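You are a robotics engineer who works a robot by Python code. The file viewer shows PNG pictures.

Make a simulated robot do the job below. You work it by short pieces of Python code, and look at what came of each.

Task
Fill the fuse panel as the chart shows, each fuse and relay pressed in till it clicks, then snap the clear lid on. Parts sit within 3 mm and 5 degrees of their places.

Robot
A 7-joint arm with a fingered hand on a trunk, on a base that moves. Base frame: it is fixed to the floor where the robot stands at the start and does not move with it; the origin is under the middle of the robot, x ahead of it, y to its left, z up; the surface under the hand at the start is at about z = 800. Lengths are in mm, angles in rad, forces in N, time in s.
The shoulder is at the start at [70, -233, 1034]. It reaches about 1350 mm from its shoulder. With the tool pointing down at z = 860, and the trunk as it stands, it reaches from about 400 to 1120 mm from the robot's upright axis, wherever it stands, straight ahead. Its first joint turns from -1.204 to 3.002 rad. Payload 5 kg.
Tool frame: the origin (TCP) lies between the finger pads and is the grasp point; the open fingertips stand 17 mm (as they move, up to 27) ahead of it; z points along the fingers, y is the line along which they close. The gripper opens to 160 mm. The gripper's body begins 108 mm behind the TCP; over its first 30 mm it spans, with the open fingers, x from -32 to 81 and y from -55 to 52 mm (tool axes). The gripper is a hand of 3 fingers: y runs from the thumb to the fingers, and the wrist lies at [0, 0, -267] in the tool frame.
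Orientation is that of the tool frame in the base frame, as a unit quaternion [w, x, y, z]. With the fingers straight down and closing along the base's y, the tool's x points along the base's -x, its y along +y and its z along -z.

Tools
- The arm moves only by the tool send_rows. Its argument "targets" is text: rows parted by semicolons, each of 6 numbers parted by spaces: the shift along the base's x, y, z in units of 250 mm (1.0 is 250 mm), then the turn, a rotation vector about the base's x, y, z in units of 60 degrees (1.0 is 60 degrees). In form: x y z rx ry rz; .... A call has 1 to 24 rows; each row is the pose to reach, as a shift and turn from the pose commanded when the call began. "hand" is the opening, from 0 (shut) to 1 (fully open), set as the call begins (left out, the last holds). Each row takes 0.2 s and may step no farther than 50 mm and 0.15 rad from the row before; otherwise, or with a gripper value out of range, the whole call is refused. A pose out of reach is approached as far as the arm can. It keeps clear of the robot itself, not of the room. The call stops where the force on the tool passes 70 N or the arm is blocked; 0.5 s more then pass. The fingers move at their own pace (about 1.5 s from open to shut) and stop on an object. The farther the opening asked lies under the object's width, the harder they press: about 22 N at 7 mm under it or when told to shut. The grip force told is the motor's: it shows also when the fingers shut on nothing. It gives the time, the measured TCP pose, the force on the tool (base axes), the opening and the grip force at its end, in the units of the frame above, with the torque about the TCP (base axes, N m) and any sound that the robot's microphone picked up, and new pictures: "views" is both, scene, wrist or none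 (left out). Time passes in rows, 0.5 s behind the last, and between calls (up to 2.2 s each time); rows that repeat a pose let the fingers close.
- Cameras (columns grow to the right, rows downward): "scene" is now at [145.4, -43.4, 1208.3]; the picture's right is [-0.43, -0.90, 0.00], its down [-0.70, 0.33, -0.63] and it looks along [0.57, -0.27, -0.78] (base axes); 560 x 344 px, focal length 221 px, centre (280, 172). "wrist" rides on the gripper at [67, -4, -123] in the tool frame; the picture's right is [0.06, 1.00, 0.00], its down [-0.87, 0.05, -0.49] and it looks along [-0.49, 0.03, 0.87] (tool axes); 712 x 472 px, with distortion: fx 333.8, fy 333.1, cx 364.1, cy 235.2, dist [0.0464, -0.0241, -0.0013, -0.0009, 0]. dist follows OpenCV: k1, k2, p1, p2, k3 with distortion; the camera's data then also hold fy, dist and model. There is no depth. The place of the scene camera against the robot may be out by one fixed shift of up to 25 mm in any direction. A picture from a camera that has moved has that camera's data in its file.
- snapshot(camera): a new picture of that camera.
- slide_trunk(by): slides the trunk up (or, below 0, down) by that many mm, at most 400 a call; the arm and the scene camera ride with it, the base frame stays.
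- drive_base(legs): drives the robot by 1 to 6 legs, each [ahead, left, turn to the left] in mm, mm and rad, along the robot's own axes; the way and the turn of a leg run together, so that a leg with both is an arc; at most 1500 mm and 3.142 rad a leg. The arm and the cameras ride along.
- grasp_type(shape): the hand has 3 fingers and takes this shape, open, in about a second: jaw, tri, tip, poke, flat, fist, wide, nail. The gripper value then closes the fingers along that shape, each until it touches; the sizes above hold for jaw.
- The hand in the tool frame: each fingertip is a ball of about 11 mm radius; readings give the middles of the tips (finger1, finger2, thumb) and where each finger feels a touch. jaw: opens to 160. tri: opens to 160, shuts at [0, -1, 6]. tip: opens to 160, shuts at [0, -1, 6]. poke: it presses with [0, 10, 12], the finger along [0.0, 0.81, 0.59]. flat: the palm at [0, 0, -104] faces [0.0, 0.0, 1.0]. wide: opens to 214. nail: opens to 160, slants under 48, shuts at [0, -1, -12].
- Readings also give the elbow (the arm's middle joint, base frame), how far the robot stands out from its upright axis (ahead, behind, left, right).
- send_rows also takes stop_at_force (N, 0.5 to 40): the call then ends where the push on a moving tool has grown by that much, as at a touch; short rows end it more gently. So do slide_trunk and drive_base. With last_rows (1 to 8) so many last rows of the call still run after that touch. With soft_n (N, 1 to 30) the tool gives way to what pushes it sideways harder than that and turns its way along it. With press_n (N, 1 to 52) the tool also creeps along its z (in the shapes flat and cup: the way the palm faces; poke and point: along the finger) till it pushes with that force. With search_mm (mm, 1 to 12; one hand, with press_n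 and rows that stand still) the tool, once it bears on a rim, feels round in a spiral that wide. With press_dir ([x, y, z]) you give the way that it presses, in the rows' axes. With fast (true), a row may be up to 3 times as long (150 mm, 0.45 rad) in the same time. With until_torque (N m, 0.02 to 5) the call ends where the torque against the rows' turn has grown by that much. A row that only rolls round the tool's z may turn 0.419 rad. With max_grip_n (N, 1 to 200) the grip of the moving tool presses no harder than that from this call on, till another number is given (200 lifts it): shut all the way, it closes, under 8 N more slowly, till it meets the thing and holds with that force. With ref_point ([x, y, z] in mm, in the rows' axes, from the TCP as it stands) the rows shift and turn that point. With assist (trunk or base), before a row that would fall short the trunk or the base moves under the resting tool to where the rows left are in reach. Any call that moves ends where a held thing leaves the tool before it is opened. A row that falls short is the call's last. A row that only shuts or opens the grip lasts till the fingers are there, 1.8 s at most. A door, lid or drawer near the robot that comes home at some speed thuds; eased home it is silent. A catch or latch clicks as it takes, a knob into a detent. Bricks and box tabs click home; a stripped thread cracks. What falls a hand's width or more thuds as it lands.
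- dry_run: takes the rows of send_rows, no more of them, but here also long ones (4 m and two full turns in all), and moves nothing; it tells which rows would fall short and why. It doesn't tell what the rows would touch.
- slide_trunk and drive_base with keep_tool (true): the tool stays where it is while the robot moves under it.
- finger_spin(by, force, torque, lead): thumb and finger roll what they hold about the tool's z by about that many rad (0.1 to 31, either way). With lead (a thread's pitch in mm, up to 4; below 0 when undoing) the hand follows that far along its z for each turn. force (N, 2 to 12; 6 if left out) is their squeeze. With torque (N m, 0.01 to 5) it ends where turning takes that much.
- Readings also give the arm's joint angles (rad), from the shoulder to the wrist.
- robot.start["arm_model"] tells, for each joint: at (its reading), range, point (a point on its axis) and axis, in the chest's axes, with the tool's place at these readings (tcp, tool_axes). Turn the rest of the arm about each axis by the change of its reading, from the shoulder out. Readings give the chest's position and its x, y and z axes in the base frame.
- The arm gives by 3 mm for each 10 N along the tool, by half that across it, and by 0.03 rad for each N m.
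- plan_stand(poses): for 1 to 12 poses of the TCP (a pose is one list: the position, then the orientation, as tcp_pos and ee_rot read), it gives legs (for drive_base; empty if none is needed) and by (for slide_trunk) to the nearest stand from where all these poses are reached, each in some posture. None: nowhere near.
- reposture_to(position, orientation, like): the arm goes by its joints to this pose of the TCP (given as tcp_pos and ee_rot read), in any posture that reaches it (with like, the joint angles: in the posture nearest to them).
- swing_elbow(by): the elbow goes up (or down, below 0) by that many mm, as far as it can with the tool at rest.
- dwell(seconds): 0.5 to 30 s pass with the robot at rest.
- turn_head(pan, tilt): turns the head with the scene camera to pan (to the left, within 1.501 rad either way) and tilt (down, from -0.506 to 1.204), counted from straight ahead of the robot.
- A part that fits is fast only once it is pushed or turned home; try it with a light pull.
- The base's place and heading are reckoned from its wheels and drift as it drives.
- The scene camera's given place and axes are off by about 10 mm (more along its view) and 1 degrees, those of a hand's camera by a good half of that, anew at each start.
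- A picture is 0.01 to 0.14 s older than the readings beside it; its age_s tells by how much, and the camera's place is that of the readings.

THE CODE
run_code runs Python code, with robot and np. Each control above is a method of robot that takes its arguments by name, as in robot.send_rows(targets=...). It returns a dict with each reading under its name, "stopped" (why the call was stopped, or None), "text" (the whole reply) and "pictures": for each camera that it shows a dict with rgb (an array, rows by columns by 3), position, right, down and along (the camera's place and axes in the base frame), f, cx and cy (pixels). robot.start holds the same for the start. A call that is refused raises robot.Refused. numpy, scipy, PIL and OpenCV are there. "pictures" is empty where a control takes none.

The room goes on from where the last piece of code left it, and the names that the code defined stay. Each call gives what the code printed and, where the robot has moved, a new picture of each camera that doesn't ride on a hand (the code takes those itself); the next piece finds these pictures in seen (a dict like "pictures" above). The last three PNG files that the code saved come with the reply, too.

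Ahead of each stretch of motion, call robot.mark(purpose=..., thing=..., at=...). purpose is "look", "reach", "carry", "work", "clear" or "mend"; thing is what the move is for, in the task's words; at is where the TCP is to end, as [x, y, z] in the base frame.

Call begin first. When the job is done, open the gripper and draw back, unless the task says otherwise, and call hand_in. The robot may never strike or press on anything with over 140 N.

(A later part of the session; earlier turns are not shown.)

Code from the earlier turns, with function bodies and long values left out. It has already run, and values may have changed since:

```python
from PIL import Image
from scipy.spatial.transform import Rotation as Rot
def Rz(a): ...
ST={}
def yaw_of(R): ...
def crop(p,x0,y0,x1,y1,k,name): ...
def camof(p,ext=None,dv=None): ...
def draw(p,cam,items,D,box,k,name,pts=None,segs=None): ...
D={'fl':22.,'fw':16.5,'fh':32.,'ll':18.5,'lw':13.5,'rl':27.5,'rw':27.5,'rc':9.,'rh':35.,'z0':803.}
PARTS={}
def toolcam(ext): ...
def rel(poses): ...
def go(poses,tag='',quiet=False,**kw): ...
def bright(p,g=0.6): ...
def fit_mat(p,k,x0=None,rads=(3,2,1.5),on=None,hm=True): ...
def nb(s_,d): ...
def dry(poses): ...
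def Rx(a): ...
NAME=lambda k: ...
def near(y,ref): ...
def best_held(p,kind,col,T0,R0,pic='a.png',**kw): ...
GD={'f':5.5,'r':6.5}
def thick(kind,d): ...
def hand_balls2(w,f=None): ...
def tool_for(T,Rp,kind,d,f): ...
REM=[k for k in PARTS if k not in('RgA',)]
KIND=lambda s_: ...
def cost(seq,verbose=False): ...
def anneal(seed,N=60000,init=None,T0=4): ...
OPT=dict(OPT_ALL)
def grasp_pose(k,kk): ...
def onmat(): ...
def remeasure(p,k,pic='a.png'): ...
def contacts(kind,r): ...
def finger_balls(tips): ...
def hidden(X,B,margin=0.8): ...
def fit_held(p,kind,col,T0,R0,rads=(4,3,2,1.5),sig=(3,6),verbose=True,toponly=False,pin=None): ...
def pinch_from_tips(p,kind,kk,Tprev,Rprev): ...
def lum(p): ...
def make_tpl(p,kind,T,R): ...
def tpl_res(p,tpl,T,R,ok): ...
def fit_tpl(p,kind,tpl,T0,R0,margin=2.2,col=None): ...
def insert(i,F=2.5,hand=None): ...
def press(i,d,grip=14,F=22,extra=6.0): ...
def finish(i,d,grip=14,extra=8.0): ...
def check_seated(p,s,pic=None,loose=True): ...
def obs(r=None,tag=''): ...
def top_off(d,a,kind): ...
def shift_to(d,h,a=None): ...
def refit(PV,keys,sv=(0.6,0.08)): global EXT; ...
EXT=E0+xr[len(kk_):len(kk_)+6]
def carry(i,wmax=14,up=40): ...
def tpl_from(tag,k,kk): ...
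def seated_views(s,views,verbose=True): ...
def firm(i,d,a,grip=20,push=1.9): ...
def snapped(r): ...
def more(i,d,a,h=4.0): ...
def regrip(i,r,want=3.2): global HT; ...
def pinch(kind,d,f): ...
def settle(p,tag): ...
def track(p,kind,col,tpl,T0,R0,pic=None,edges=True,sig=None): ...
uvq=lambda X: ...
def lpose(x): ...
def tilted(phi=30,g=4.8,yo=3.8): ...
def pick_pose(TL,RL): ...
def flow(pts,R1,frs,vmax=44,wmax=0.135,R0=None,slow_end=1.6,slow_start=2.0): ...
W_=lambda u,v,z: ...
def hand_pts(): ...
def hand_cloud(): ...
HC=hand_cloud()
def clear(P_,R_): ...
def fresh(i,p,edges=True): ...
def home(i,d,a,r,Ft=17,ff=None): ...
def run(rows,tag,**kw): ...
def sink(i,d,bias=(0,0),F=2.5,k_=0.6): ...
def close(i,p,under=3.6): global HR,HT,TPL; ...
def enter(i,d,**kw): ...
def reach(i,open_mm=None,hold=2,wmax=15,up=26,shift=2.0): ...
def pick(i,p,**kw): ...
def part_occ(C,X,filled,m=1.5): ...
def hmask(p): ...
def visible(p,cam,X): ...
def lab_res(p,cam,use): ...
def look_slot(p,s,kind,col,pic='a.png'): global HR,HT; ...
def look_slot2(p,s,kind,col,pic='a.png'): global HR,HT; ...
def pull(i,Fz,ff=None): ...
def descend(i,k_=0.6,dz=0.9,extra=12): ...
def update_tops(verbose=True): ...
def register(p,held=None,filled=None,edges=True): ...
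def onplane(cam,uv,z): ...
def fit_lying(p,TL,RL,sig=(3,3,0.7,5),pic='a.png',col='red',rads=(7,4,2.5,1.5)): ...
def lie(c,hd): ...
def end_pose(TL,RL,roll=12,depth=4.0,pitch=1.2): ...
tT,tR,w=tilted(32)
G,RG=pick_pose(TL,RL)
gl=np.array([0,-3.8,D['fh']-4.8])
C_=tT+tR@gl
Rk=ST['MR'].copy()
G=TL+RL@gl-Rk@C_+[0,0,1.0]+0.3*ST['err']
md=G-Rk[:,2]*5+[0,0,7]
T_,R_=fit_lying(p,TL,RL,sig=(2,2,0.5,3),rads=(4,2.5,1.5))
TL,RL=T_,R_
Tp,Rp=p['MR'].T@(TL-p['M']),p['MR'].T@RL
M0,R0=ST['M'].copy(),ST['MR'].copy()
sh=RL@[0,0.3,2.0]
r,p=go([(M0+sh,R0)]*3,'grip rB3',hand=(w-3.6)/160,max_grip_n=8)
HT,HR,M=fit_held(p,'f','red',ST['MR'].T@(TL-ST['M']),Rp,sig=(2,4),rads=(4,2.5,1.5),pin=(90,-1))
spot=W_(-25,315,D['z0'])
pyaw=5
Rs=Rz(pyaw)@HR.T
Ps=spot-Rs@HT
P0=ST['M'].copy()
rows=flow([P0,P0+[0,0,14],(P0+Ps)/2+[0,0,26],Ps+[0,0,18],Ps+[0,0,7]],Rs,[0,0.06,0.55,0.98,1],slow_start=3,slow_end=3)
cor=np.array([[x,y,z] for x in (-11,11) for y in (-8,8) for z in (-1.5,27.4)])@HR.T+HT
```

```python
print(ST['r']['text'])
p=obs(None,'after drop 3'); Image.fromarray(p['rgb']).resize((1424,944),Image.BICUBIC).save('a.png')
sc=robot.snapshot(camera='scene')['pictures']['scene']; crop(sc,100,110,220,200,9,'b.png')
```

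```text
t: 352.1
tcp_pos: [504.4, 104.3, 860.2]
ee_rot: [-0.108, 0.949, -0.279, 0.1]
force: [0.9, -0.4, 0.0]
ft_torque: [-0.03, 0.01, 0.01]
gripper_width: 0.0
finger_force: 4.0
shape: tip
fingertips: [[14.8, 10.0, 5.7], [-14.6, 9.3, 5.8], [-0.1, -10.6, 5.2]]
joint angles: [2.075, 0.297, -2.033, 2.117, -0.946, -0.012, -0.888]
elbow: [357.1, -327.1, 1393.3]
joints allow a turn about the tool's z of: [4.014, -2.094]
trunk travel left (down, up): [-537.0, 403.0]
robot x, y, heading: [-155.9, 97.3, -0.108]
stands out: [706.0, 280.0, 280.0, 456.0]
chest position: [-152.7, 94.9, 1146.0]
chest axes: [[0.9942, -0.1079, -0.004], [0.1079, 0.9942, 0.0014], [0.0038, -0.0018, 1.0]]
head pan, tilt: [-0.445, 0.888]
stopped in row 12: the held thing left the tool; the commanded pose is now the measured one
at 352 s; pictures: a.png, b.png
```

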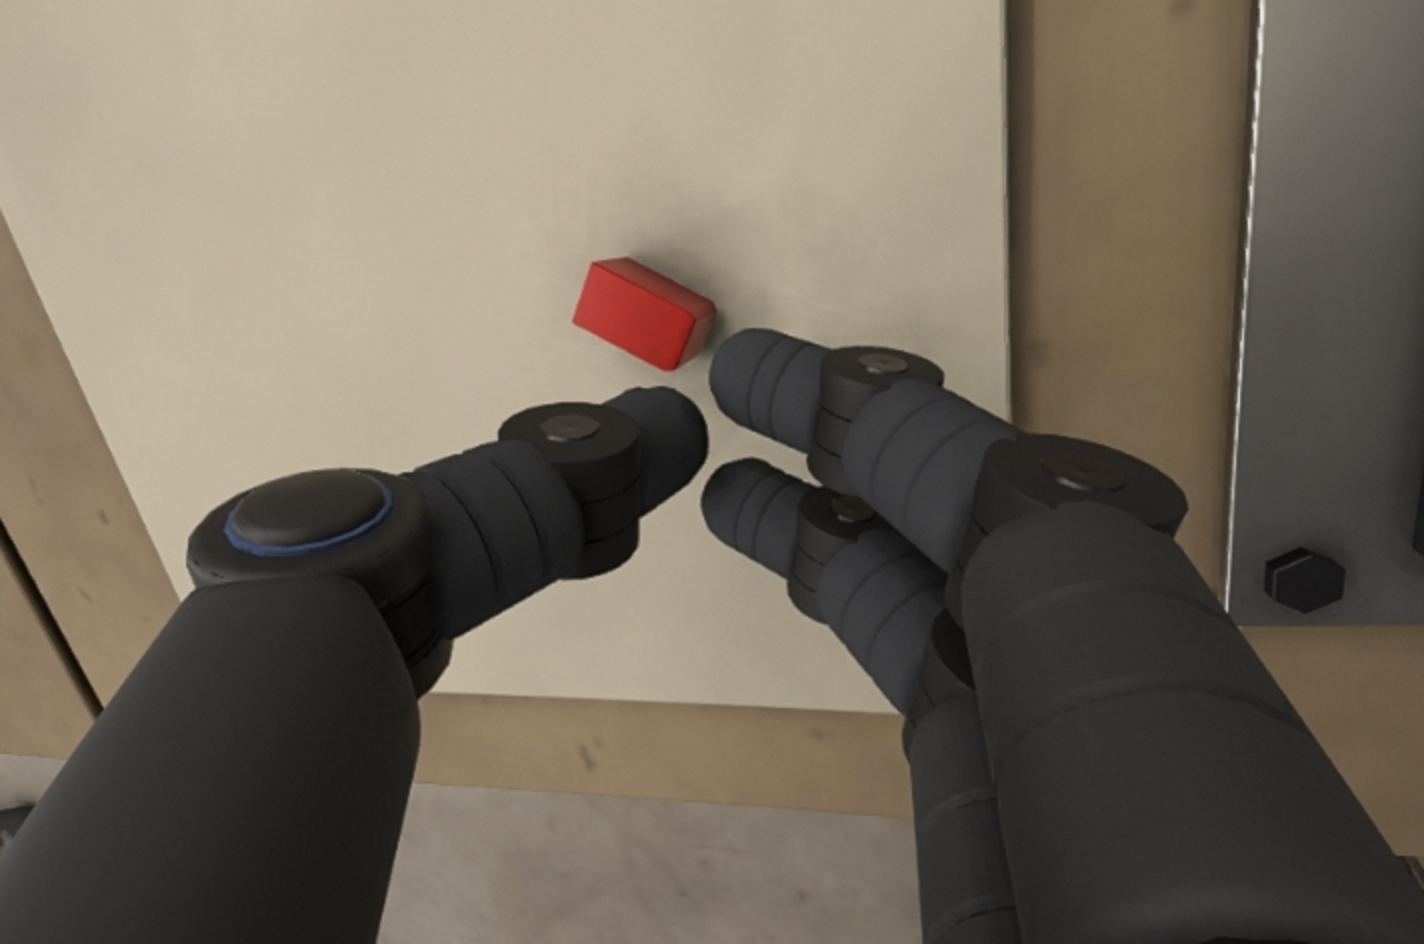

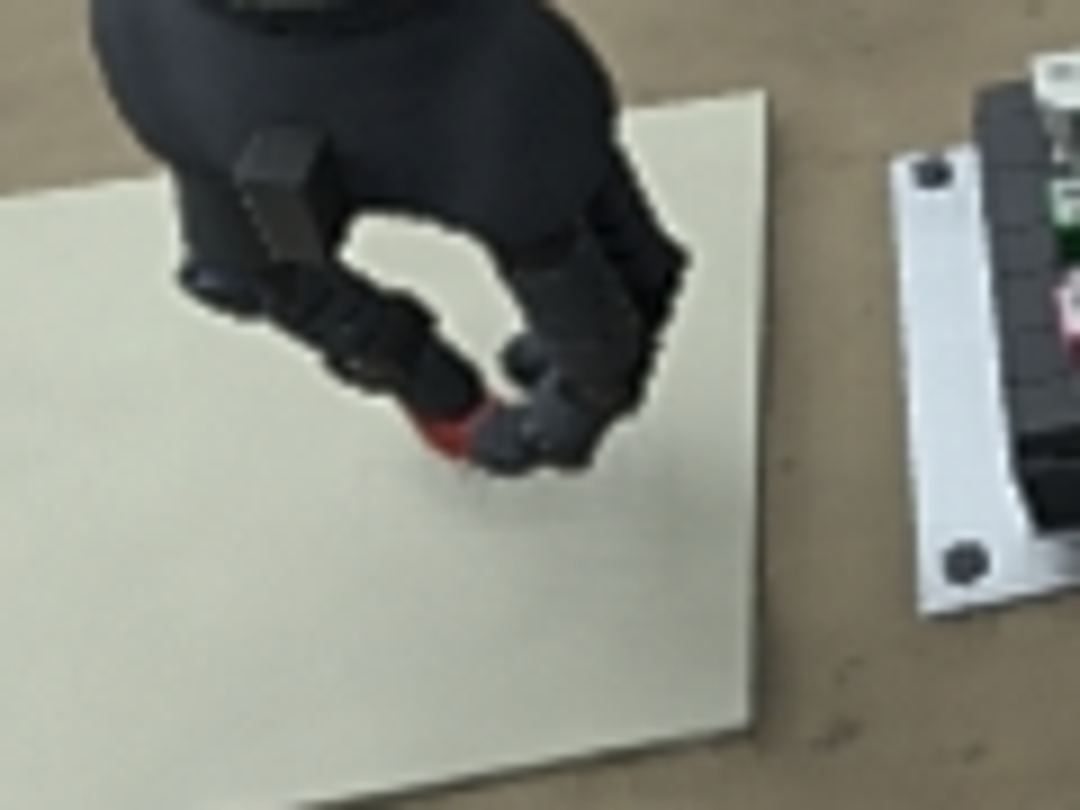

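```python
cam=camof(p,EXT); cs=onplane(cam,np.array([[591,264],[573,320],[670,371],[696,319]])/2,831.7); print(cs,np.linalg.norm(np.diff(np.r_[cs,cs[:1]],axis=0),axis=1))
lab_=(cs[0]+cs[1])/2; ft=(cs[2]+cs[3])/2; hd=np.degrees(np.arctan2(*(lab_-ft)[1::-1])); print(hd)
def lie2(c,hd,sg=1):
    ez=np.array([np.cos(np.radians(hd)),np.sin(np.radians(hd)),0]); ex=np.array([0,0,sg*1.]); R=np.stack([ex,np.cross(ez,ex),ez],1); return np.array(c,float)-R@[0,0,D['fh']/2],R
c=lab_-(lab_-ft)/np.linalg.norm(lab_-ft)*D['fh']/2; c[2]=821.0
TL,RL=fit_lying(p,*lie2(c,hd),sig=(2,2,0.4,4),rads=(4,2.5,1.5)); hd=np.degrees(np.arctan2(RL[1,2],RL[0,2])); print(hd,uvq(TL))
def tilted2(d_,phi,g,xo):
    "pinch across the 16 mm side; part X is up or down on the idle finger's side"
    t,Rn,w=pinch('f',d_,-1); h=D['fh']; C=t+Rn@[0,0,h-GD['f']]; side=np.sign((Rn.T@[1.,0,0])[0]); ry=lambda a_: Rot.from_rotvec([0,np.radians(a_),0]).as_matrix()
    Rn2=Rn@ry(phi)
    if np.sign((Rn2.T@[0,0,-1.])[0])!=side: Rn2=Rn@ry(-phi)
    return C-Rn2@np.array([side*xo,0,h-g]),Rn2,w,side
print([tilted2(d_,32,6,2)[3] for d_ in (0,180)])
for phi in (25,32,40,50):
    tT,tR,w,side=tilted2(180,phi,6,2); G,RG=pick_pose(TL,RL)
    rv=Rot.from_matrix(RG@ST['MR'].T).as_rotvec(); Rm=Rot.from_rotvec(rv/2).as_matrix()@ST['MR']
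    print(phi,G,'wrist',G-RG[:,2]*267,'yaw',yaw_of(RG),'turn',np.degrees(np.linalg.norm(rv)),robot.dry_run(targets=rel([(G+[0,0,45],Rm),(G+[0,0,25],RG),(G,RG)]))['text'][:420])
```

```text
[[551.7  119.71 831.7 ]
 [542.52 131.24 831.7 ]
 [520.78 114.09 831.7 ]
 [529.04 101.94 831.7 ]] [14.74 27.69 14.69 28.8 ]
38.18356647766177
   lying: moved [ 0.29  0.31 -0.1  -0.01] n 103 med 0.16 sd [0.1  0.2  0.37 0.43] centre [536.61 117.3  820.9 ]
38.170619576215394 [-10.01 314.03 -31.22]
[np.float64(-1.0), np.float64(1.0)]
25 [546.33 120.53 831.26] wrist [742.75 261.94 944.01] yaw 60.98734028472951 turn 112.47294752741628 would fall short: row 2, 3 (row 2: joint 2, 5 at its end (1 is at the shoulder); short by 16.0 mm and 0.768 rad; no clear posture reaches the last pose from here; it does with the base 200.0 mm ahead and 0.0 to the left and the trunk moved by -150.0; it does with the tool turned by [0.279, -0.017, -0.454] rad about the base axes; with assist the robot looks for a place from which the rows are in reach)
fingertips at 
32 [545.52 119.9  831.43] wrist [729.71 251.7  972.81] yaw 61.16876600663147 turn 108.52229608525671 would fall short: row 2, 3 (row 2: joint 2, 5 at its end (1 is at the shoulder); short by 13.0 mm and 0.611 rad; no clear posture reaches the last pose from here; it does with the base 200.0 mm ahead and 0.0 to the left and the trunk moved by -150.0; it does with the tool turned by [0.314, 0.017, -0.419] rad about the base axes; with assist the robot looks for a place from which the rows are in reach)
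fingertips at t
40 [544.58 119.16 831.47] wrist [ 711.57  237.44 1002.97] yaw 61.36168570704693 turn 104.27195143460625 would fall short: row 2, 3 (row 2: joint 2, 5 at its end (1 is at the shoulder); short by 8.0 mm and 0.401 rad; no clear posture reaches the last pose from here; it does with the base 100.0 mm ahead and 0.0 to the left and the trunk moved by -150.0; it does with the tool turned by [0.192, -0.157, -0.087] rad about the base axes; with assist the robot looks for a place from which the rows are in reach)
fingertips at t
50 [543.41 118.24 831.29] wrist [ 684.55  216.2  1035.67] yaw 61.586040563874114 turn 99.41480500378178 would fall short: row 2, 3 (row 2: joint 2, 3, 5 at its end (1 is at the shoulder); short by 2.0 mm and 0.052 rad; no clear posture reaches the last pose from here; it does with the base 100.0 mm ahead and 0.0 to the left; it does with the tool turned by [-0.087, -0.192, 0.157] rad about the base axes; with assist the robot looks for a place from which the rows are in reach)
fingertips at the last pose, as now bent (
at 352 s; pictures: scene, a.png
```

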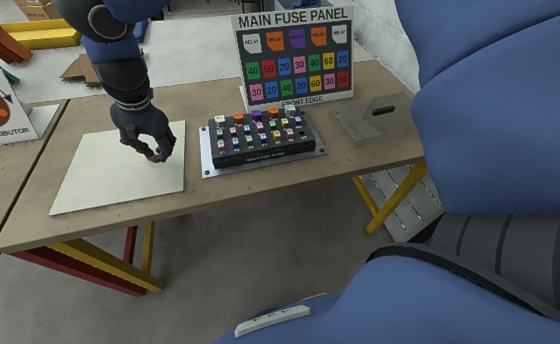

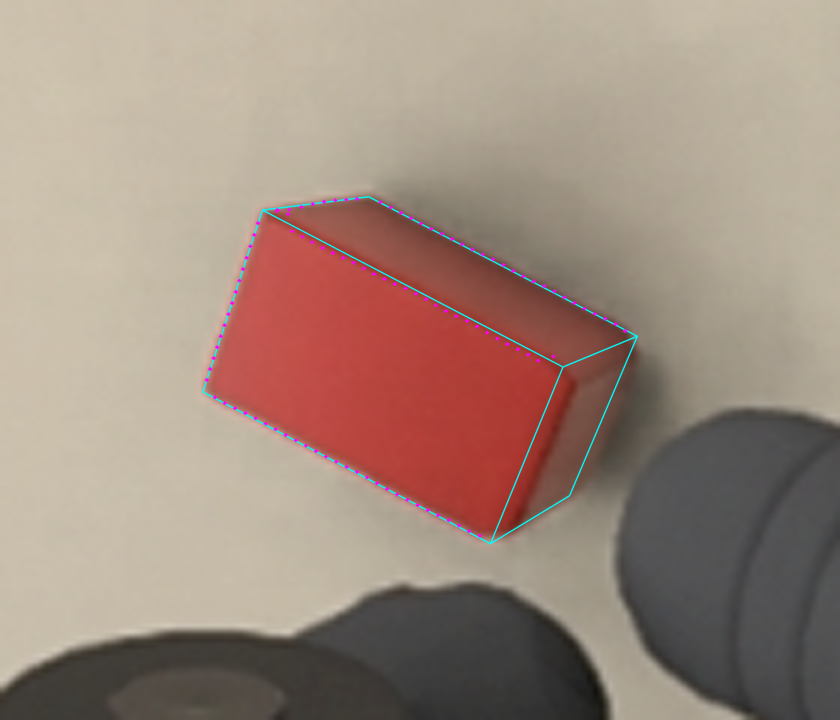

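```python
ry=lambda a_: Rot.from_rotvec([0,np.radians(a_),0]).as_matrix()
t0_,Rn0,w2=pinch('f',0,-1); C2=t0_+Rn0@[0,0,D['fh']-GD['f']]
Rn2=Rn0@ry(85)
if (Rn2.T@[0,0,-1.])[0]<0: Rn2=Rn0@ry(-85)
gl2=np.array([3.0,0,D['fh']-8.0]); tT,tR=C2-Rn2@gl2,Rn2; print('wrist in part',tR.T@[0,0,-1.],'camera side in part',tR.T@[1.,0,0],w2)
G,RG=pick_pose(TL,RL); y=(w2+12+23)/2; print(G,yaw_of(RG),[(G+RG@t).round(1) for t in ([15,y,6],[-15,y,6],[0,-y,5])])
def stand_pose(spot,hd,inc,HT,HR):
    "part inclined inc degrees, its label leaning toward heading hd, the foot's lower edge at spot"
    ez=np.array([np.cos(np.radians(hd))*np.cos(np.radians(inc)),np.sin(np.radians(hd))*np.cos(np.radians(inc)),np.sin(np.radians(inc))]); ey=np.array([np.sin(np.radians(hd)),-np.cos(np.radians(hd)),0]); ex=np.cross(ey,ez)
    if ex[2]<0: ey=-ey; ex=-ex
    Rp=np.stack([ex,ey,ez],1); T=spot-Rp@[-9.7,0,-1.3]; R=Rp@HR.T; return T-R@HT,R
rv=Rot.from_matrix(RG@ST['MR'].T).as_rotvec(); Rm=Rot.from_rotvec(rv/2).as_matrix()@ST['MR']
for sp,hd2,inc in (((45,320),0,77),((45,320),-10,80),((90,320),0,80),((20,320),10,76)):
    Ps,Rs=stand_pose(W_(*sp,810.2),hd2,inc,tT,tR)
    print(sp,hd2,inc,Ps,'lowest',(HC[HC[:,2]<-90]@Rs.T+Ps)[:,2].min().round(),clear(Ps,Rs),robot.dry_run(targets=rel([(G+[0,0,35],Rm),(G+[0,0,30],RG),(G,RG),(Ps+[0,0,10],Rs),(Ps,Rs)]))['text'][:330])
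```

```text
wrist in part [ 1.   -0.04  0.09] camera side in part [-0.1  -0.41  0.91] 10.355659190008524
[544.62 128.   828.57] -117.5202637832426 [array([571.4, 130.3, 821.1]), array([557.6, 103.8, 824. ]), array([524.3, 138.1, 823.6])]
(45, 320) 0 77 [569.52 101.82 841.32] lowest 816.0 [(79, 'panel'), (87, 'F1'), (96, 'F8')] would fall short: row 4, 5 (row 4: joint 2, 5 at its end (1 is at the shoulder); short by 1.0 mm and 0.052 rad; another posture of the arm reaches the last pose; with assist the robot looks for a place from which the rows are in reach)
fingertips at the last pose, as now bent (base frame): [[582.0, 99.0, 855.0], [573.0, 88.0, 82
(45, 320) -10 80 [568.7  103.89 840.72] lowest 810.0 [(101, 'panel'), (108, 'F1'), (109, 'F8')] would fall short: row 4, 5 (row 4: joint 2, 5 at its end (1 is at the shoulder); short by 5.0 mm and 0.175 rad; another posture of the arm reaches the last pose; with assist the robot looks for a place from which the rows are in reach)
fingertips at the last pose, as now bent (base frame): [[579.0, 100.0, 855.0], [570.0, 90.0, 8
(90, 320) 0 80 [610.92  88.59 840.72] lowest 810.0 [(74, 'panel'), (76, 'F1'), (88, 'F8')] would fall short: row 5 (row 5: joint 2, 3, 5 at its end (1 is at the shoulder); short by 7.0 mm and 0.017 rad; another posture of the arm reaches the last pose; with assist the robot looks for a place from which the rows are in reach)
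fingertips at the last pose, as now bent (base frame): [[622.0, 86.0, 855.0], [615.0, 75.0, 82
(20, 320) 10 76 [545.73 107.36 841.5 ] lowest 818.0 [(62, 'panel'), (71, 'F1'), (90, 'F8')] would fall short: row 5 (row 5: joint 2, 5 at its end (1 is at the shoulder); short by 8.0 mm and 0.035 rad; another posture of the arm reaches the last pose; with assist the robot looks for a place from which the rows are in reach)
fingertips at the last pose, as now bent (base frame): [[558.0, 107.0, 855.0], [551.0, 94.0, 829.
at 352 s; pictures: scene
```

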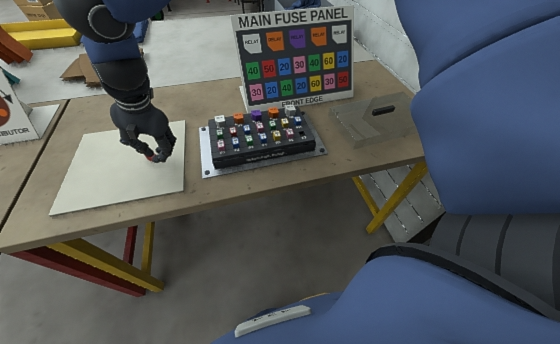

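```python
gl2=np.array([3.8,0,D['fh']-8.0]); tT=C2-Rn2@gl2; G,RG=pick_pose(TL,RL)
for sp in ((60,370),(110,340),(110,400)):
    for hd2 in (10,22,35):
        Ps,Rs=stand_pose(W_(*sp,810.2),hd2,78,tT,tR); Rh=Rot.from_rotvec(Rot.from_matrix(Rs@RG.T).as_rotvec()/2).as_matrix()@RG
        print(sp,hd2,clear(Ps,Rs)[:2],robot.dry_run(targets=rel([(G+[0,0,35],Rm),(G+[0,0,30],RG),(G,RG),((G+Ps)/2+[0,0,20],Rh),(Ps+[0,0,10],Rs),(Ps-[0,0,2],Rs)]))['text'].split('\n')[0][:150])
```

```text
(60, 370) 10 [(100, 'panel'), (103, 'F1')] every row is in reach
(60, 370) 22 [(66, 'panel'), (78, 'F1')] every row is in reach
(60, 370) 35 [(27, 'panel'), (31, 'F1')] would fall short: row 5, 6 (row 5: joint 3, 7 at its end (1 is at the shoulder); short by 4.0 mm and 0.14 rad; another posture of the arm reaches the 
(110, 340) 10 [(70, 'panel'), (74, 'F8')] every row is in reach
(110, 340) 22 [(31, 'panel'), (33, 'F1')] every row is in reach
(110, 340) 35 [(0, 'F1'), (11, 'F8')] would fall short: row 5, 6 (row 5: joint 3, 7 at its end (1 is at the shoulder); short by 12.0 mm and 0.192 rad; another posture of the arm reaches th
(110, 400) 10 [(120, 'panel'), (132, 'F1')] every row is in reach
(110, 400) 22 [(71, 'panel'), (80, 'F1')] every row is in reach
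(110, 400) 35 [(29, 'F1'), (35, 'panel')] would fall short: row 5, 6 (row 5: joint 3, 7 at its end (1 is at the shoulder); short by 7.0 mm and 0.105 rad; another posture of the arm reaches the
at 352 s; pictures: scene
```

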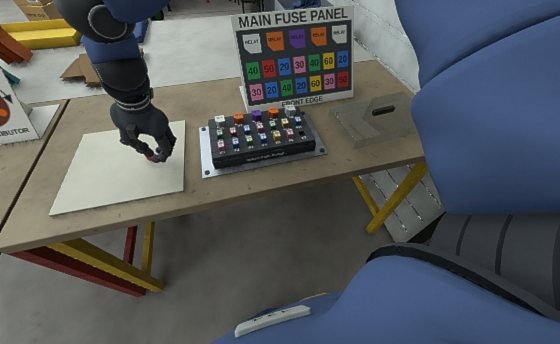

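```python
P0=ST['M'].copy(); Hv=G+[0,0,30]
rows=flow([P0,P0*0.65+Hv*0.35+[0,0,6],P0*0.25+Hv*0.75+[0,0,6],Hv],RG,[0,0.35,0.8,1],slow_start=1,slow_end=1.3,wmax=0.14)
robot.mark(purpose='mend',thing='fallen red fuse (pinch its thin side deep)',at=G.tolist()); ST['yaw_next']=242
r,p=run(rows,'reach rB4',hand=(w2+13)/160); T_,R_=fit_lying(p,TL,RL,sig=(2,2,0.5,4),rads=(5,3,2,1.5))
```

```text
reach rB4 13 rows, step 6 mm 0.13 rad
t=355.2 tcp_pos=[545.2, 128.3, 858.0] force=[-0.5, 1.3, -1.0] ft_torque=[0.0, 0.03, 0.01] gripper_width=23.0 finger_force=0.0 stopped=None yaw=-117.0 tilt= [-2.82 -4.81] q= [2.189, -0.01, -2.244, 1.763, -0.895, 0.539, -2.641] | joints allow a turn about the tool's z of: [5.76, -0.524]
   M [544.46 127.79 857.96] yaw -117.11 tilt [-2.69 -4.86] err [-0.16 -0.2  -1.4 ] tips [[14.8, 21.8, 5.7], [-15.1, 22.0, 5.9], [0.1, -23.6, 4.9]]
   lying: moved [-0.39  0.76  0.23 -0.48] n 122 med 0.14 sd [0.12 0.21 0.43 0.37] centre [536.23 118.06 821.13]
at 355 s; pictures: scene, a.png
```

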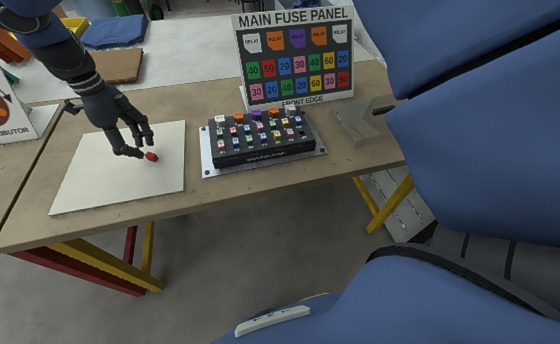

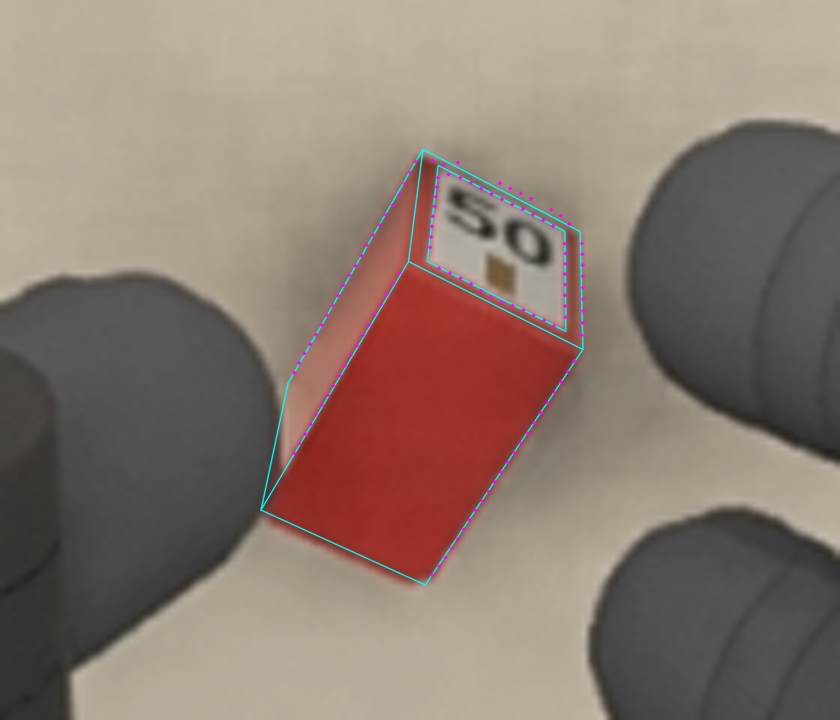

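```python
TL,RL=T_,R_; Rk=ST['MR'].copy(); G=TL+RL@gl2-Rk@C2+[0,0,0.2]; h=ST['M'][2]-G[2]
r,p=go([(G+[0,0,h*f],Rk) for f in (0.7,0.35,0.1,0)],'at rB4'); T_,R_=fit_lying(p,TL,RL,sig=(2,2,0.5,4),rads=(4,2.5,1.5))
print('tips in part',[(R_.T@(ST['MR']@t+ST['M']-T_)-[0,0,D['fh']]).round(1) for t in np.array(r['fingertips'])])
```

```text
t=356.4 tcp_pos=[545.4, 128.2, 831.3] force=[-0.1, -0.4, -0.2] ft_torque=[-0.01, 0.02, 0.01] gripper_width=23.0 finger_force=0.1 stopped=None yaw=-117.4 tilt= [-2.68 -4.85] q= [2.155, -0.017, -2.257, 1.763, -0.885, 0.503, -2.632] | joints allow a turn about the tool's z of: [5.76, -0.524]
   M [545.13 127.48 831.  ] yaw -117.28 tilt [-2.64 -4.86] err [ 0.9  -1.26  1.22] tips [[14.8, 21.8, 5.7], [-15.1, 22.0, 5.9], [0.1, -23.6, 4.9]]
   lying: moved [ 1.38  0.15 -0.14 -0.35] n 150 med 0.16 sd [0.11 0.21 0.38 0.29] centre [537.61 118.21 820.99]
tips in part [array([ 2.9, 10.8, 20. ]), array([ 5.5, 23.7, -6.8]), array([  5.2, -24. , -12.6])]
at 356 s; pictures: scene, a.png
```

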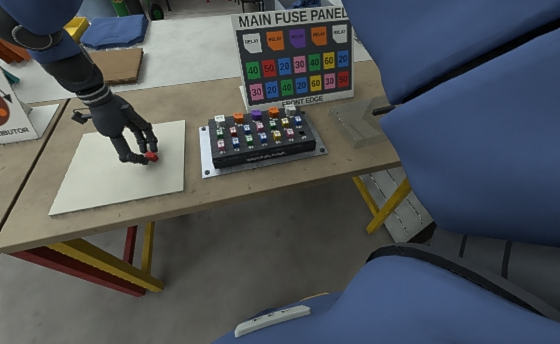

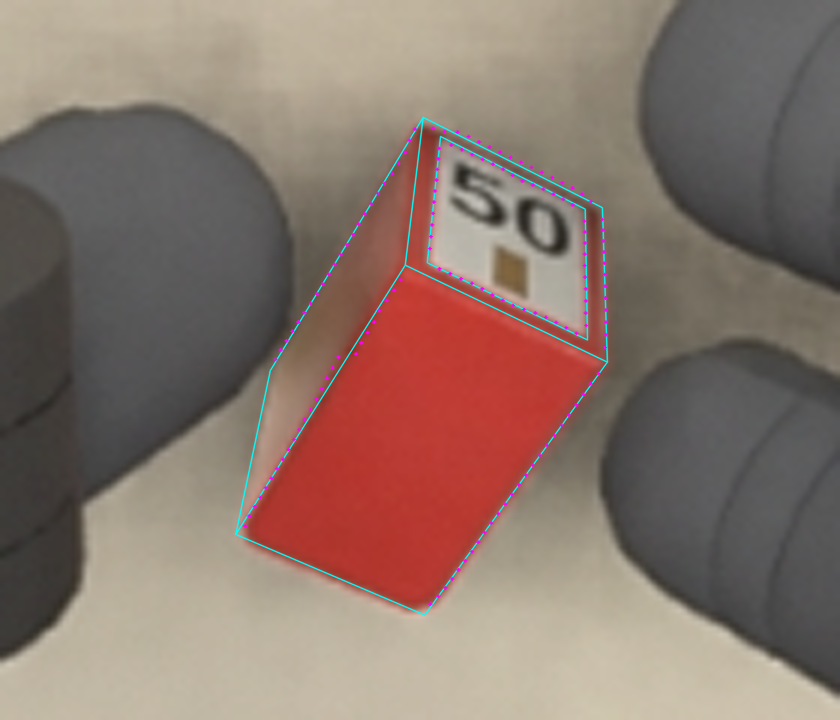

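```python
TL,RL=T_,R_; M0,R0=ST['M'].copy(),ST['MR'].copy(); sh=RL@[-0.6,0,1.6]
r,p=go([(M0+sh,R0)]*3,'grip rB4',hand=(w2-5.5)/160,max_grip_n=12)
T_,R_=fit_lying(p,TL,RL,sig=(2,2,0.5,4),rads=(5,3,1.5))
HT,HR,M=fit_held(p,'f','red',ST['MR'].T@(T_-ST['M']),ST['MR'].T@R_,sig=(1,3),rads=(2.5,1.5),pin=(0,-1)); contacts('f',r)
draw(bright(p,0.8),toolcam(EXT),[('f',HT,HR)],D,(270,150,430,310),6,'a.png',M[:,4:6])
```

```text
t=357.4 tcp_pos=[545.3, 131.6, 830.7] force=[0.0, -0.2, 0.2] ft_torque=[0.01, 0.0, -0.02] gripper_width=9.7 finger_force=12.6 stopped=None yaw=-117.3 tilt= [-2.67 -4.85] q= [2.159, -0.026, -2.265, 1.759, -0.871, 0.508, -2.625] | mean force: [-0.16, 0.29, -0.14] / touch: [-, [-11.1, 8.3, 5.8], [-5.5, -6.3, 5.1]] / joints allow a turn about the tool's z of: [5.76, -0.524]
   M [545.13 130.29 830.21] yaw -117.20 tilt [-2.72 -4.83] err [-1.27  1.84 -0.19] tips [[14.5, 11.4, 4.5], [-14.9, 15.6, 5.9], [0.0, -14.8, 4.1]]
   lying: moved [-0.7   0.55 -0.07 -3.24] n 59 med 0.18 sd [0.16 0.29 0.45 0.44] centre [536.91 118.75 820.93]
   held: sd [0.31 0.06 0.51 0.55 0.59 0.39] n 107 med 0.13 grip centre [-3.77  2.78  8.86] axis [49.4  28.59] spin 162.9
   tips in part frame (z from top) [[2.4, -1.9, 16.8], [4.8, 16.3, -6.5], [3.6, -17.5, -8.7]] lean in world [48.13 31.08]
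at 357 s; pictures: scene, a.png
```

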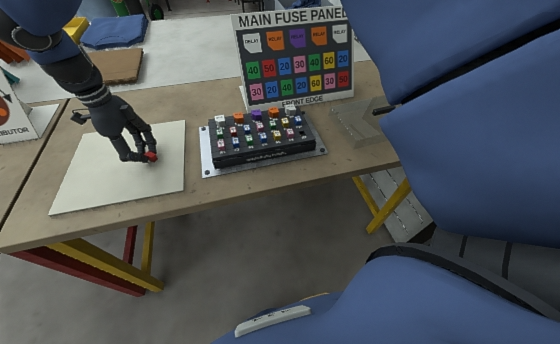

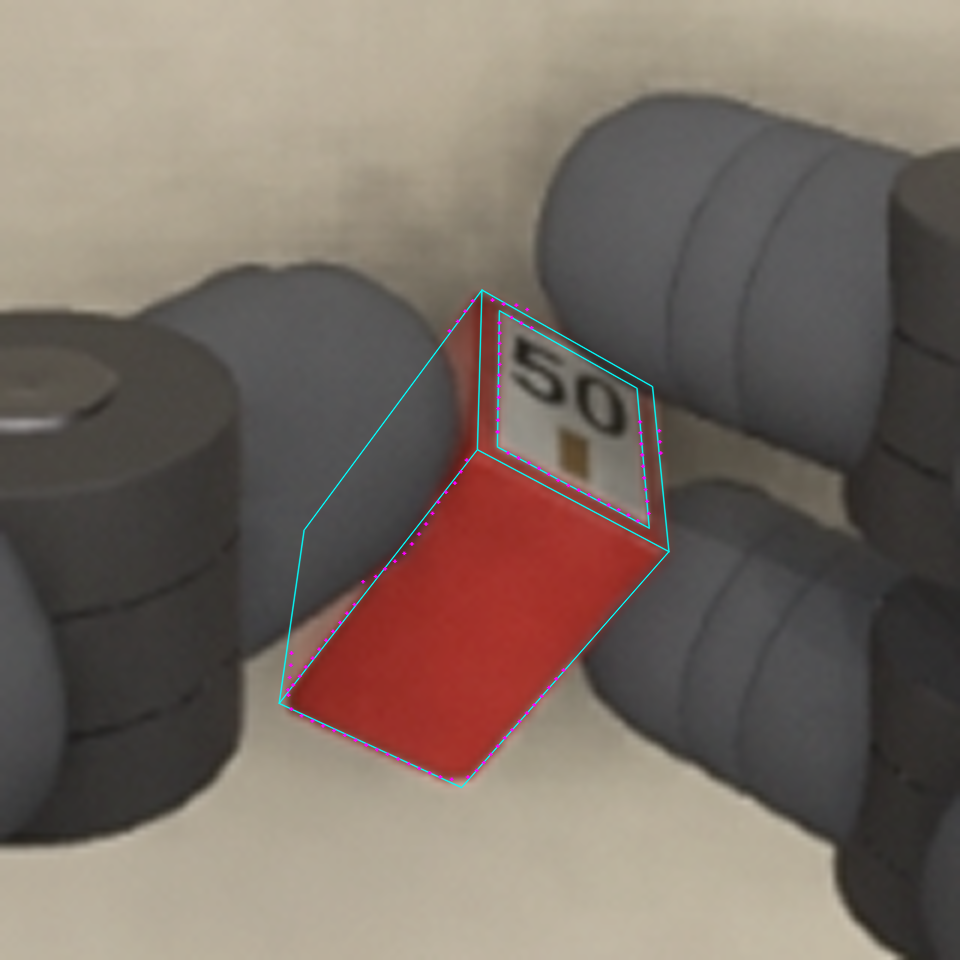

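```python
Ps,Rs=stand_pose(W_(70,370,810.2),15,79,HT,HR); P0=ST['M'].copy()
rows=flow([P0,P0+[0,0,13],(P0+Ps)/2+[0,0,17],Ps+[0,0,12],Ps+[0,0,6]],Rs,[0,0.04,0.55,0.98,1],slow_start=4,slow_end=3,wmax=0.125)
cor=np.array([[x,y,z] for x in (-11,11) for y in (-8,8) for z in (-1.5,27.4)])@HR.T+HT
print([round((cor@R_.T+P_)[:,2].min()) for P_,R_ in rows],[round((HC[HC[:,2]<-90]@R_.T+P_)[:,2].min()) for P_,R_ in rows[-3:]+[(Ps,Rs)]]); tx=robot.dry_run(targets=rel(rows+[(Ps-[0,0,2],Rs)]))['text']; print(tx[:200]); assert 'every row' in tx
robot.mark(purpose='mend',thing='fallen red fuse (stand it upright on the mat)',at=Ps.tolist()); ST['yaw_next']=218
r,p=run(rows,'carry rB4'); assert not r['stopped']
HT,HR,M=fit_held(p,'f','red',HT,HR,sig=(2,6),rads=(5,3,1.5),pin=(0,-1)); contacts('f',r)
draw(bright(p,0.8),toolcam(EXT),[('f',HT,HR)],D,(270,150,430,310),6,'a.png',M[:,4:6]); Image.fromarray(p['rgb']).save('b.png')
Rw=ST['MR']@HR; print('foot edge',ST['M']+ST['MR']@(HT+HR@[-9.7,-7,-1.3]),ST['M']+ST['MR']@(HT+HR@[-9.7,7,-1.3]),'inclination',np.degrees(np.arcsin(Rw[2,2])),'roll',np.degrees(Rw[2,1]))
```

```text
[822, 823, 822, 821, 820, 820, 819, 819, 819, 819, 820, 816] [843, 830, 814, 808]
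every row is in reach
fingertips at the last pose, as now bent (base frame): [[617.0, 141.0, 855.0], [616.0, 121.0, 832.0], [607.0, 154.0, 830.0]]
carry rB4 12 rows, step 14 mm 0.12 rad
t=360.5 tcp_pos=[607.6, 140.6, 846.4] force=[0.4, -0.9, 1.4] ft_torque=[0.04, 0.11, 0.08] gripper_width=8.3 finger_force=11.3 stopped=None yaw=-139.7 tilt= [54.31  9.09] q= [1.988, -0.227, -2.414, 2.128, -1.466, -1.213, -1.166] | touch: [-, [-11.0, 10.4, 6.3], [-4.5, -4.0, 4.7]] / joints allow a turn about the tool's z of: [4.189, -1.92]
   M [607.23 139.42 846.92] yaw -139.70 tilt [54.26  9.15] err [ 1.67 -1.1   0.04] tips [[14.7, 7.2, 3.3], [-14.5, 16.1, 6.7], [0.1, -14.1, 3.3]]
   held: sd [0.66 0.13 1.02 0.81 0.93 0.45] n 79 med 0.18 grip centre [-3.78  3.37  8.67] axis [48.78 29.53] spin 156.2
   tips in part frame (z from top) [[2.7, -6.7, 14.6], [4.5, 16.0, -6.0], [3.5, -17.6, -8.8]] lean in world [10.45  1.3 ]
foot edge [618.26 144.96 816.8 ] [622.4  131.59 816.34] inclination 79.40720240937384 roll -1.8811573346585888
at 361 s; pictures: scene, a.png, b.png
```

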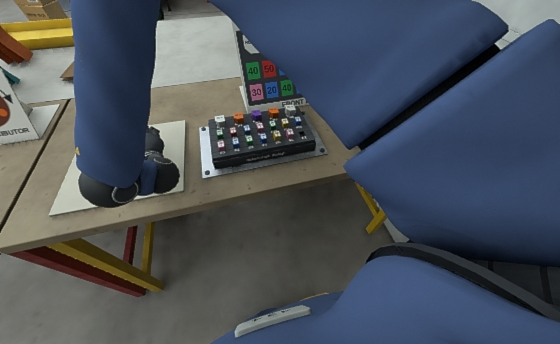

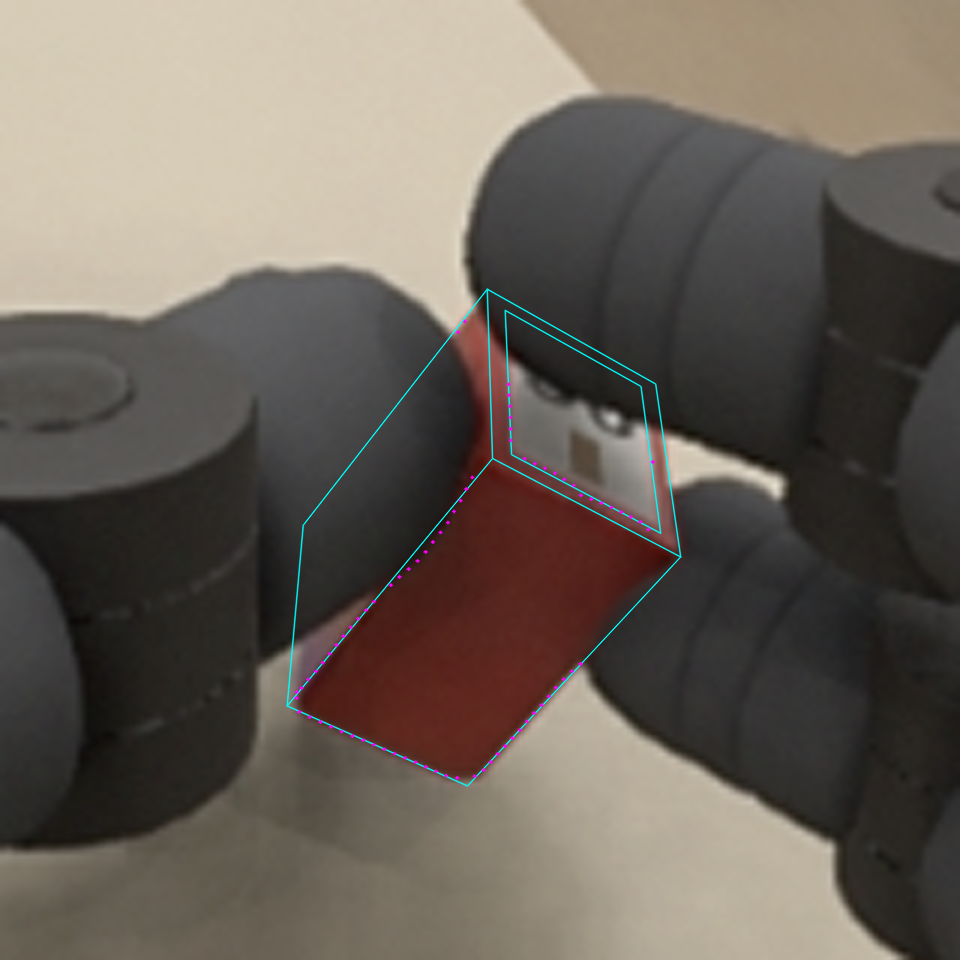

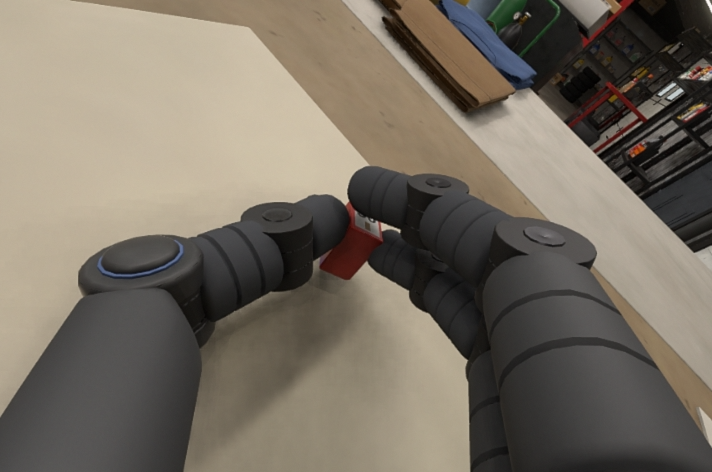

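```python
e_t=HT+HR@[-9.7,0,-1.3]; b=ST['M']+ST['MR']@e_t; Rw=ST['MR']@HR; axy=np.cross([0,0,1.],Rw[:,2]); axy/=np.linalg.norm(axy); R0=ST['MR'].copy()
Rk=lambda f: Rot.from_rotvec(axy*np.radians(5*f)).as_matrix()@R0
rows=[(np.r_[b[:2],z]-Rk(f)@e_t,Rk(f)) for z,f in ((814.5,0.6),(812,1),(810,1),(808.3,1))]
r,p=go(rows,'stand rB',stop_at_force=1.8)
HT,HR,M=fit_held(p,'f','red',HT,HR,sig=(2,6),rads=(4,2.5,1.5),pin=(0,-1)); contacts('f',r)
draw(bright(p,0.8),toolcam(EXT),[('f',HT,HR)],D,(270,150,430,310),6,'a.png',M[:,4:6])
Rw=ST['MR']@HR; print('foot edge',ST['M']+ST['MR']@(HT+HR@[-9.7,-7,-1.3]),ST['M']+ST['MR']@(HT+HR@[-9.7,7,-1.3]),'inclination',np.degrees(np.arcsin(Rw[2,2])),'roll',np.degrees(Rw[2,1]))
```

```text
t=362.8 tcp_pos=[609.9, 140.4, 840.5] force=[-0.3, -0.2, 0.9] ft_torque=[-0.05, -0.01, -0.02] gripper_width=8.2 finger_force=10.8 stopped=stopped in row 4: the force on the tool changed by as much as was asked; the commanded pose now lies on the row's line, as far along as the tool got yaw=-139.9 tilt= [52.92  8.69] q= [1.988, -0.099, -2.332, 2.136, -1.229, -1.168, -1.529] | touch: [-, [-11.4, 8.3, 5.6], [-4.9, -6.1, 5.2]] / joints allow a turn about the tool's z of: [6.283, -1.571] / stopped in row 4: the force on the tool changed by as much as was asked; the commanded pose now lies on the row's line, as far along as the tool got
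   M [609.89 139.35 840.88] yaw -139.68 tilt [52.91  8.87] err [-0.02 -0.4   1.22] tips [[15.8, 8.4, 3.1], [-14.7, 15.3, 5.9], [0.1, -14.1, 3.3]]
   held: sd [0.52 0.09 0.84 0.83 0.78 0.49] n 71 med 0.15 grip centre [-3.62  2.9   8.87] axis [48.99 28.85] spin 176.1
   tips in part frame (z from top) [[2.9, -5.4, 16.5], [4.7, 16.0, -6.5], [4.8, -17.0, -8.3]] lean in world [13.09  2.51]
foot edge [619.89 144.4  809.64] [623.36 130.83 809.43] inclination 76.55138517555905 roll -0.8312798634730193
at 363 s; pictures: scene, a.png
```

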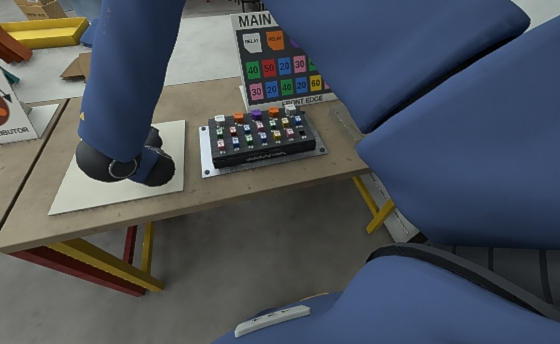

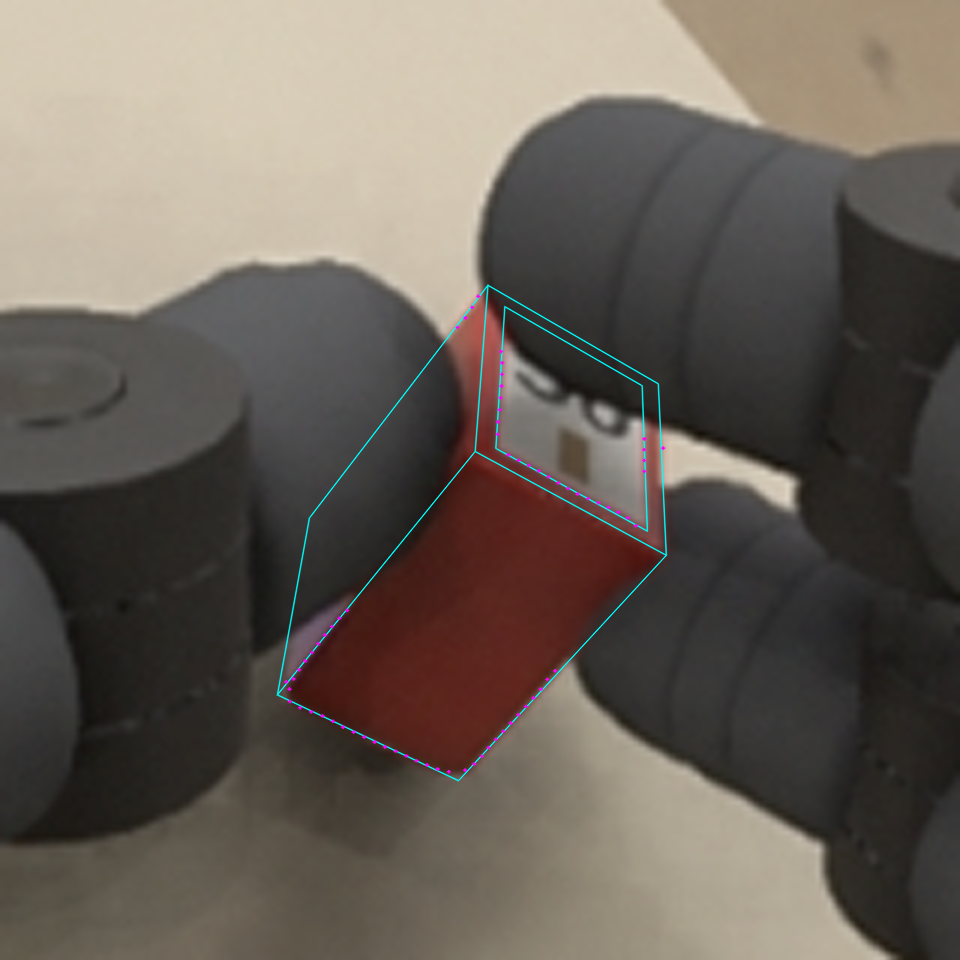

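```python
b=ST['M']+ST['MR']@(HT+HR@[-9.7,0,-1.3]); hdw=np.degrees(np.arctan2(Rw[0,1],-Rw[1,1])); hdw=hdw if abs(hdw)<90 else hdw-180*np.sign(hdw); print(hdw)
cxy=b[:2]-9.7*np.array([np.cos(np.radians(hdw)),np.sin(np.radians(hdw))]); PARTS['rB']['x']=np.r_[cxy,hdw]; OPT['rB',(90,-1)]=(hdw+111,{}); REM.append('rB') if 'rB' not in REM else None
G,R,y,w=grasp_pose('rB',(90,-1)); P0=ST['M'].copy(); Hv=G+[0,0,31]
rows=[(P0,ST['MR'].copy())]*3+flow([P0,P0+[0,0,24],(P0+[0,0,34]+Hv)/2+[0,0,3],Hv],R,[0,0.04,0.5,1],slow_start=3.5,slow_end=1,wmax=0.14)
tx=robot.dry_run(targets=rel(rows))['text']; print(tx[:200]); assert 'every row' in tx
robot.mark(purpose='reach',thing='red fuse for F7',at=G.tolist()); ST['yaw_next']=y
r,p=run(rows,'reach rB5',hand=(w+12)/160); remeasure(p,'rB')
```

```text
14.34218284625788
every row is in reach
fingertips at the last pose, as now bent (base frame): [[619.0, 114.0, 869.0], [595.0, 134.0, 866.0], [628.0, 139.0, 867.0]]
reach rB5 18 rows, step 16 mm 0.14 rad
t=368.1 tcp_pos=[618.0, 130.6, 871.4] force=[-0.1, 0.2, 0.0] ft_torque=[0.01, 0.02, 0.0] gripper_width=28.8 finger_force=0.0 stopped=None yaw=125.0 tilt= [-1.85 -0.07] q= [1.965, 0.108, -1.965, 1.567, -1.234, 0.421, -0.845] | joints allow a turn about the tool's z of: [3.84, -2.443]
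   M [617.16 130.04 871.68] yaw 125.10 tilt [-1.9  -0.11] err [0.27 0.8  0.08] tips [[14.5, 23.4, 5.9], [-14.2, 24.7, 6.9], [-0.1, -25.8, 4.9]]
   part rB was [612.23 135.21  14.34] now [612.28 134.3   14.25] n 71 med 0.15
at 368 s; pictures: scene, a.png
```

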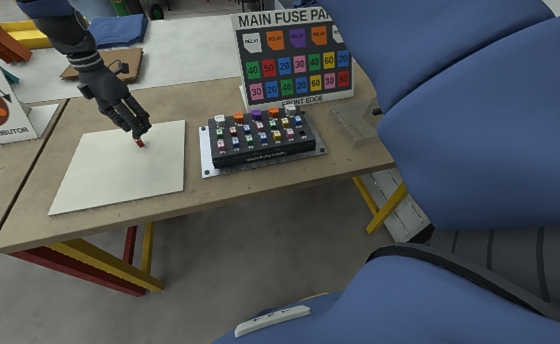

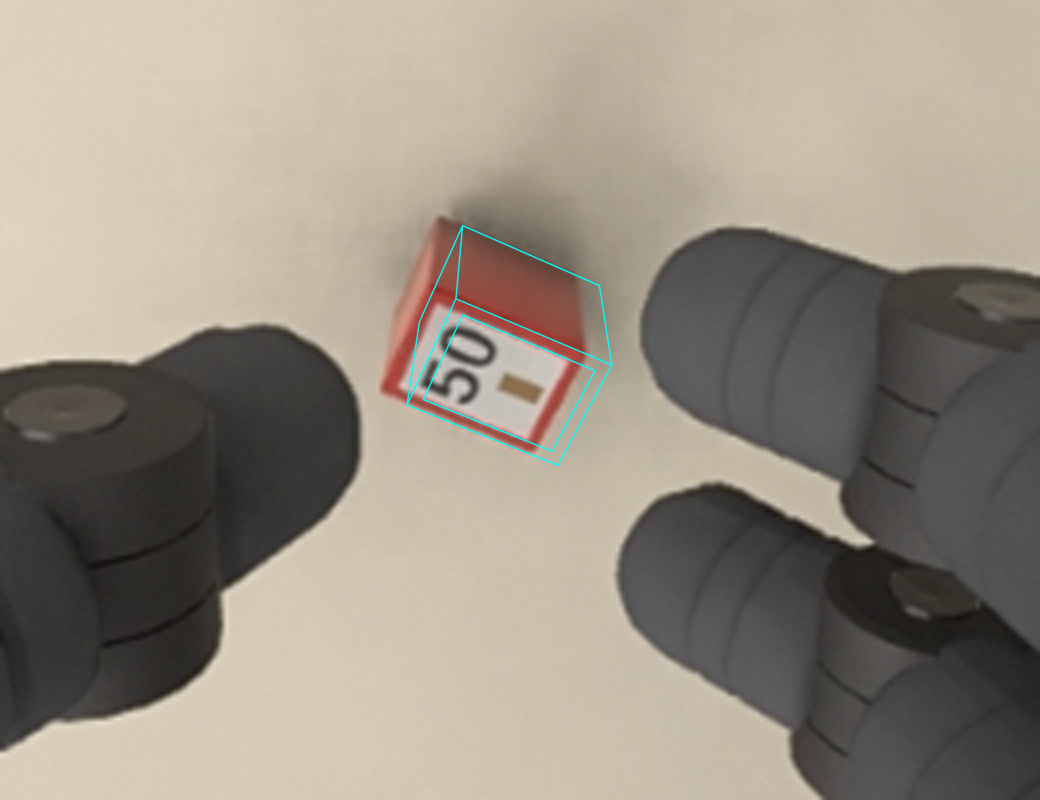

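```python
PARTS['rB']['x']=PARTS['rB']['x']+[3.2,0.8,0]; remeasure(p,'rB','b.png')
GD['f']=7.0
r,p=descend(17,dz=0.2,k_=0.3)
```

```text
part rB was [615.48 135.1   14.25] now [615.8  135.19  14.35] n 150 med 0.17
   allowing for [0.08 0.24 0.  ]
t=369.3 tcp_pos=[619.6, 130.9, 838.3] force=[-0.2, -0.2, -0.6] ft_torque=[0.01, -0.02, 0.01] gripper_width=28.8 finger_force=0.1 stopped=None yaw=125.0 tilt= [-1.85 -0.07] q= [1.934, 0.101, -1.993, 1.559, -1.203, 0.391, -0.843] | joints allow a turn about the tool's z of: [3.84, -2.443]
   M [618.56 129.87 838.15] yaw 125.13 tilt [-1.8  -0.07] err [-1.97  0.45  0.8 ] tips [[14.5, 23.4, 5.9], [-14.2, 24.7, 6.9], [-0.1, -25.8, 4.9]]
   part rB was [615.8  135.19  14.35] now [613.37 135.56  14.6 ] n 182 med 0.15
at 369 s; pictures: scene, b.png, a.png
```

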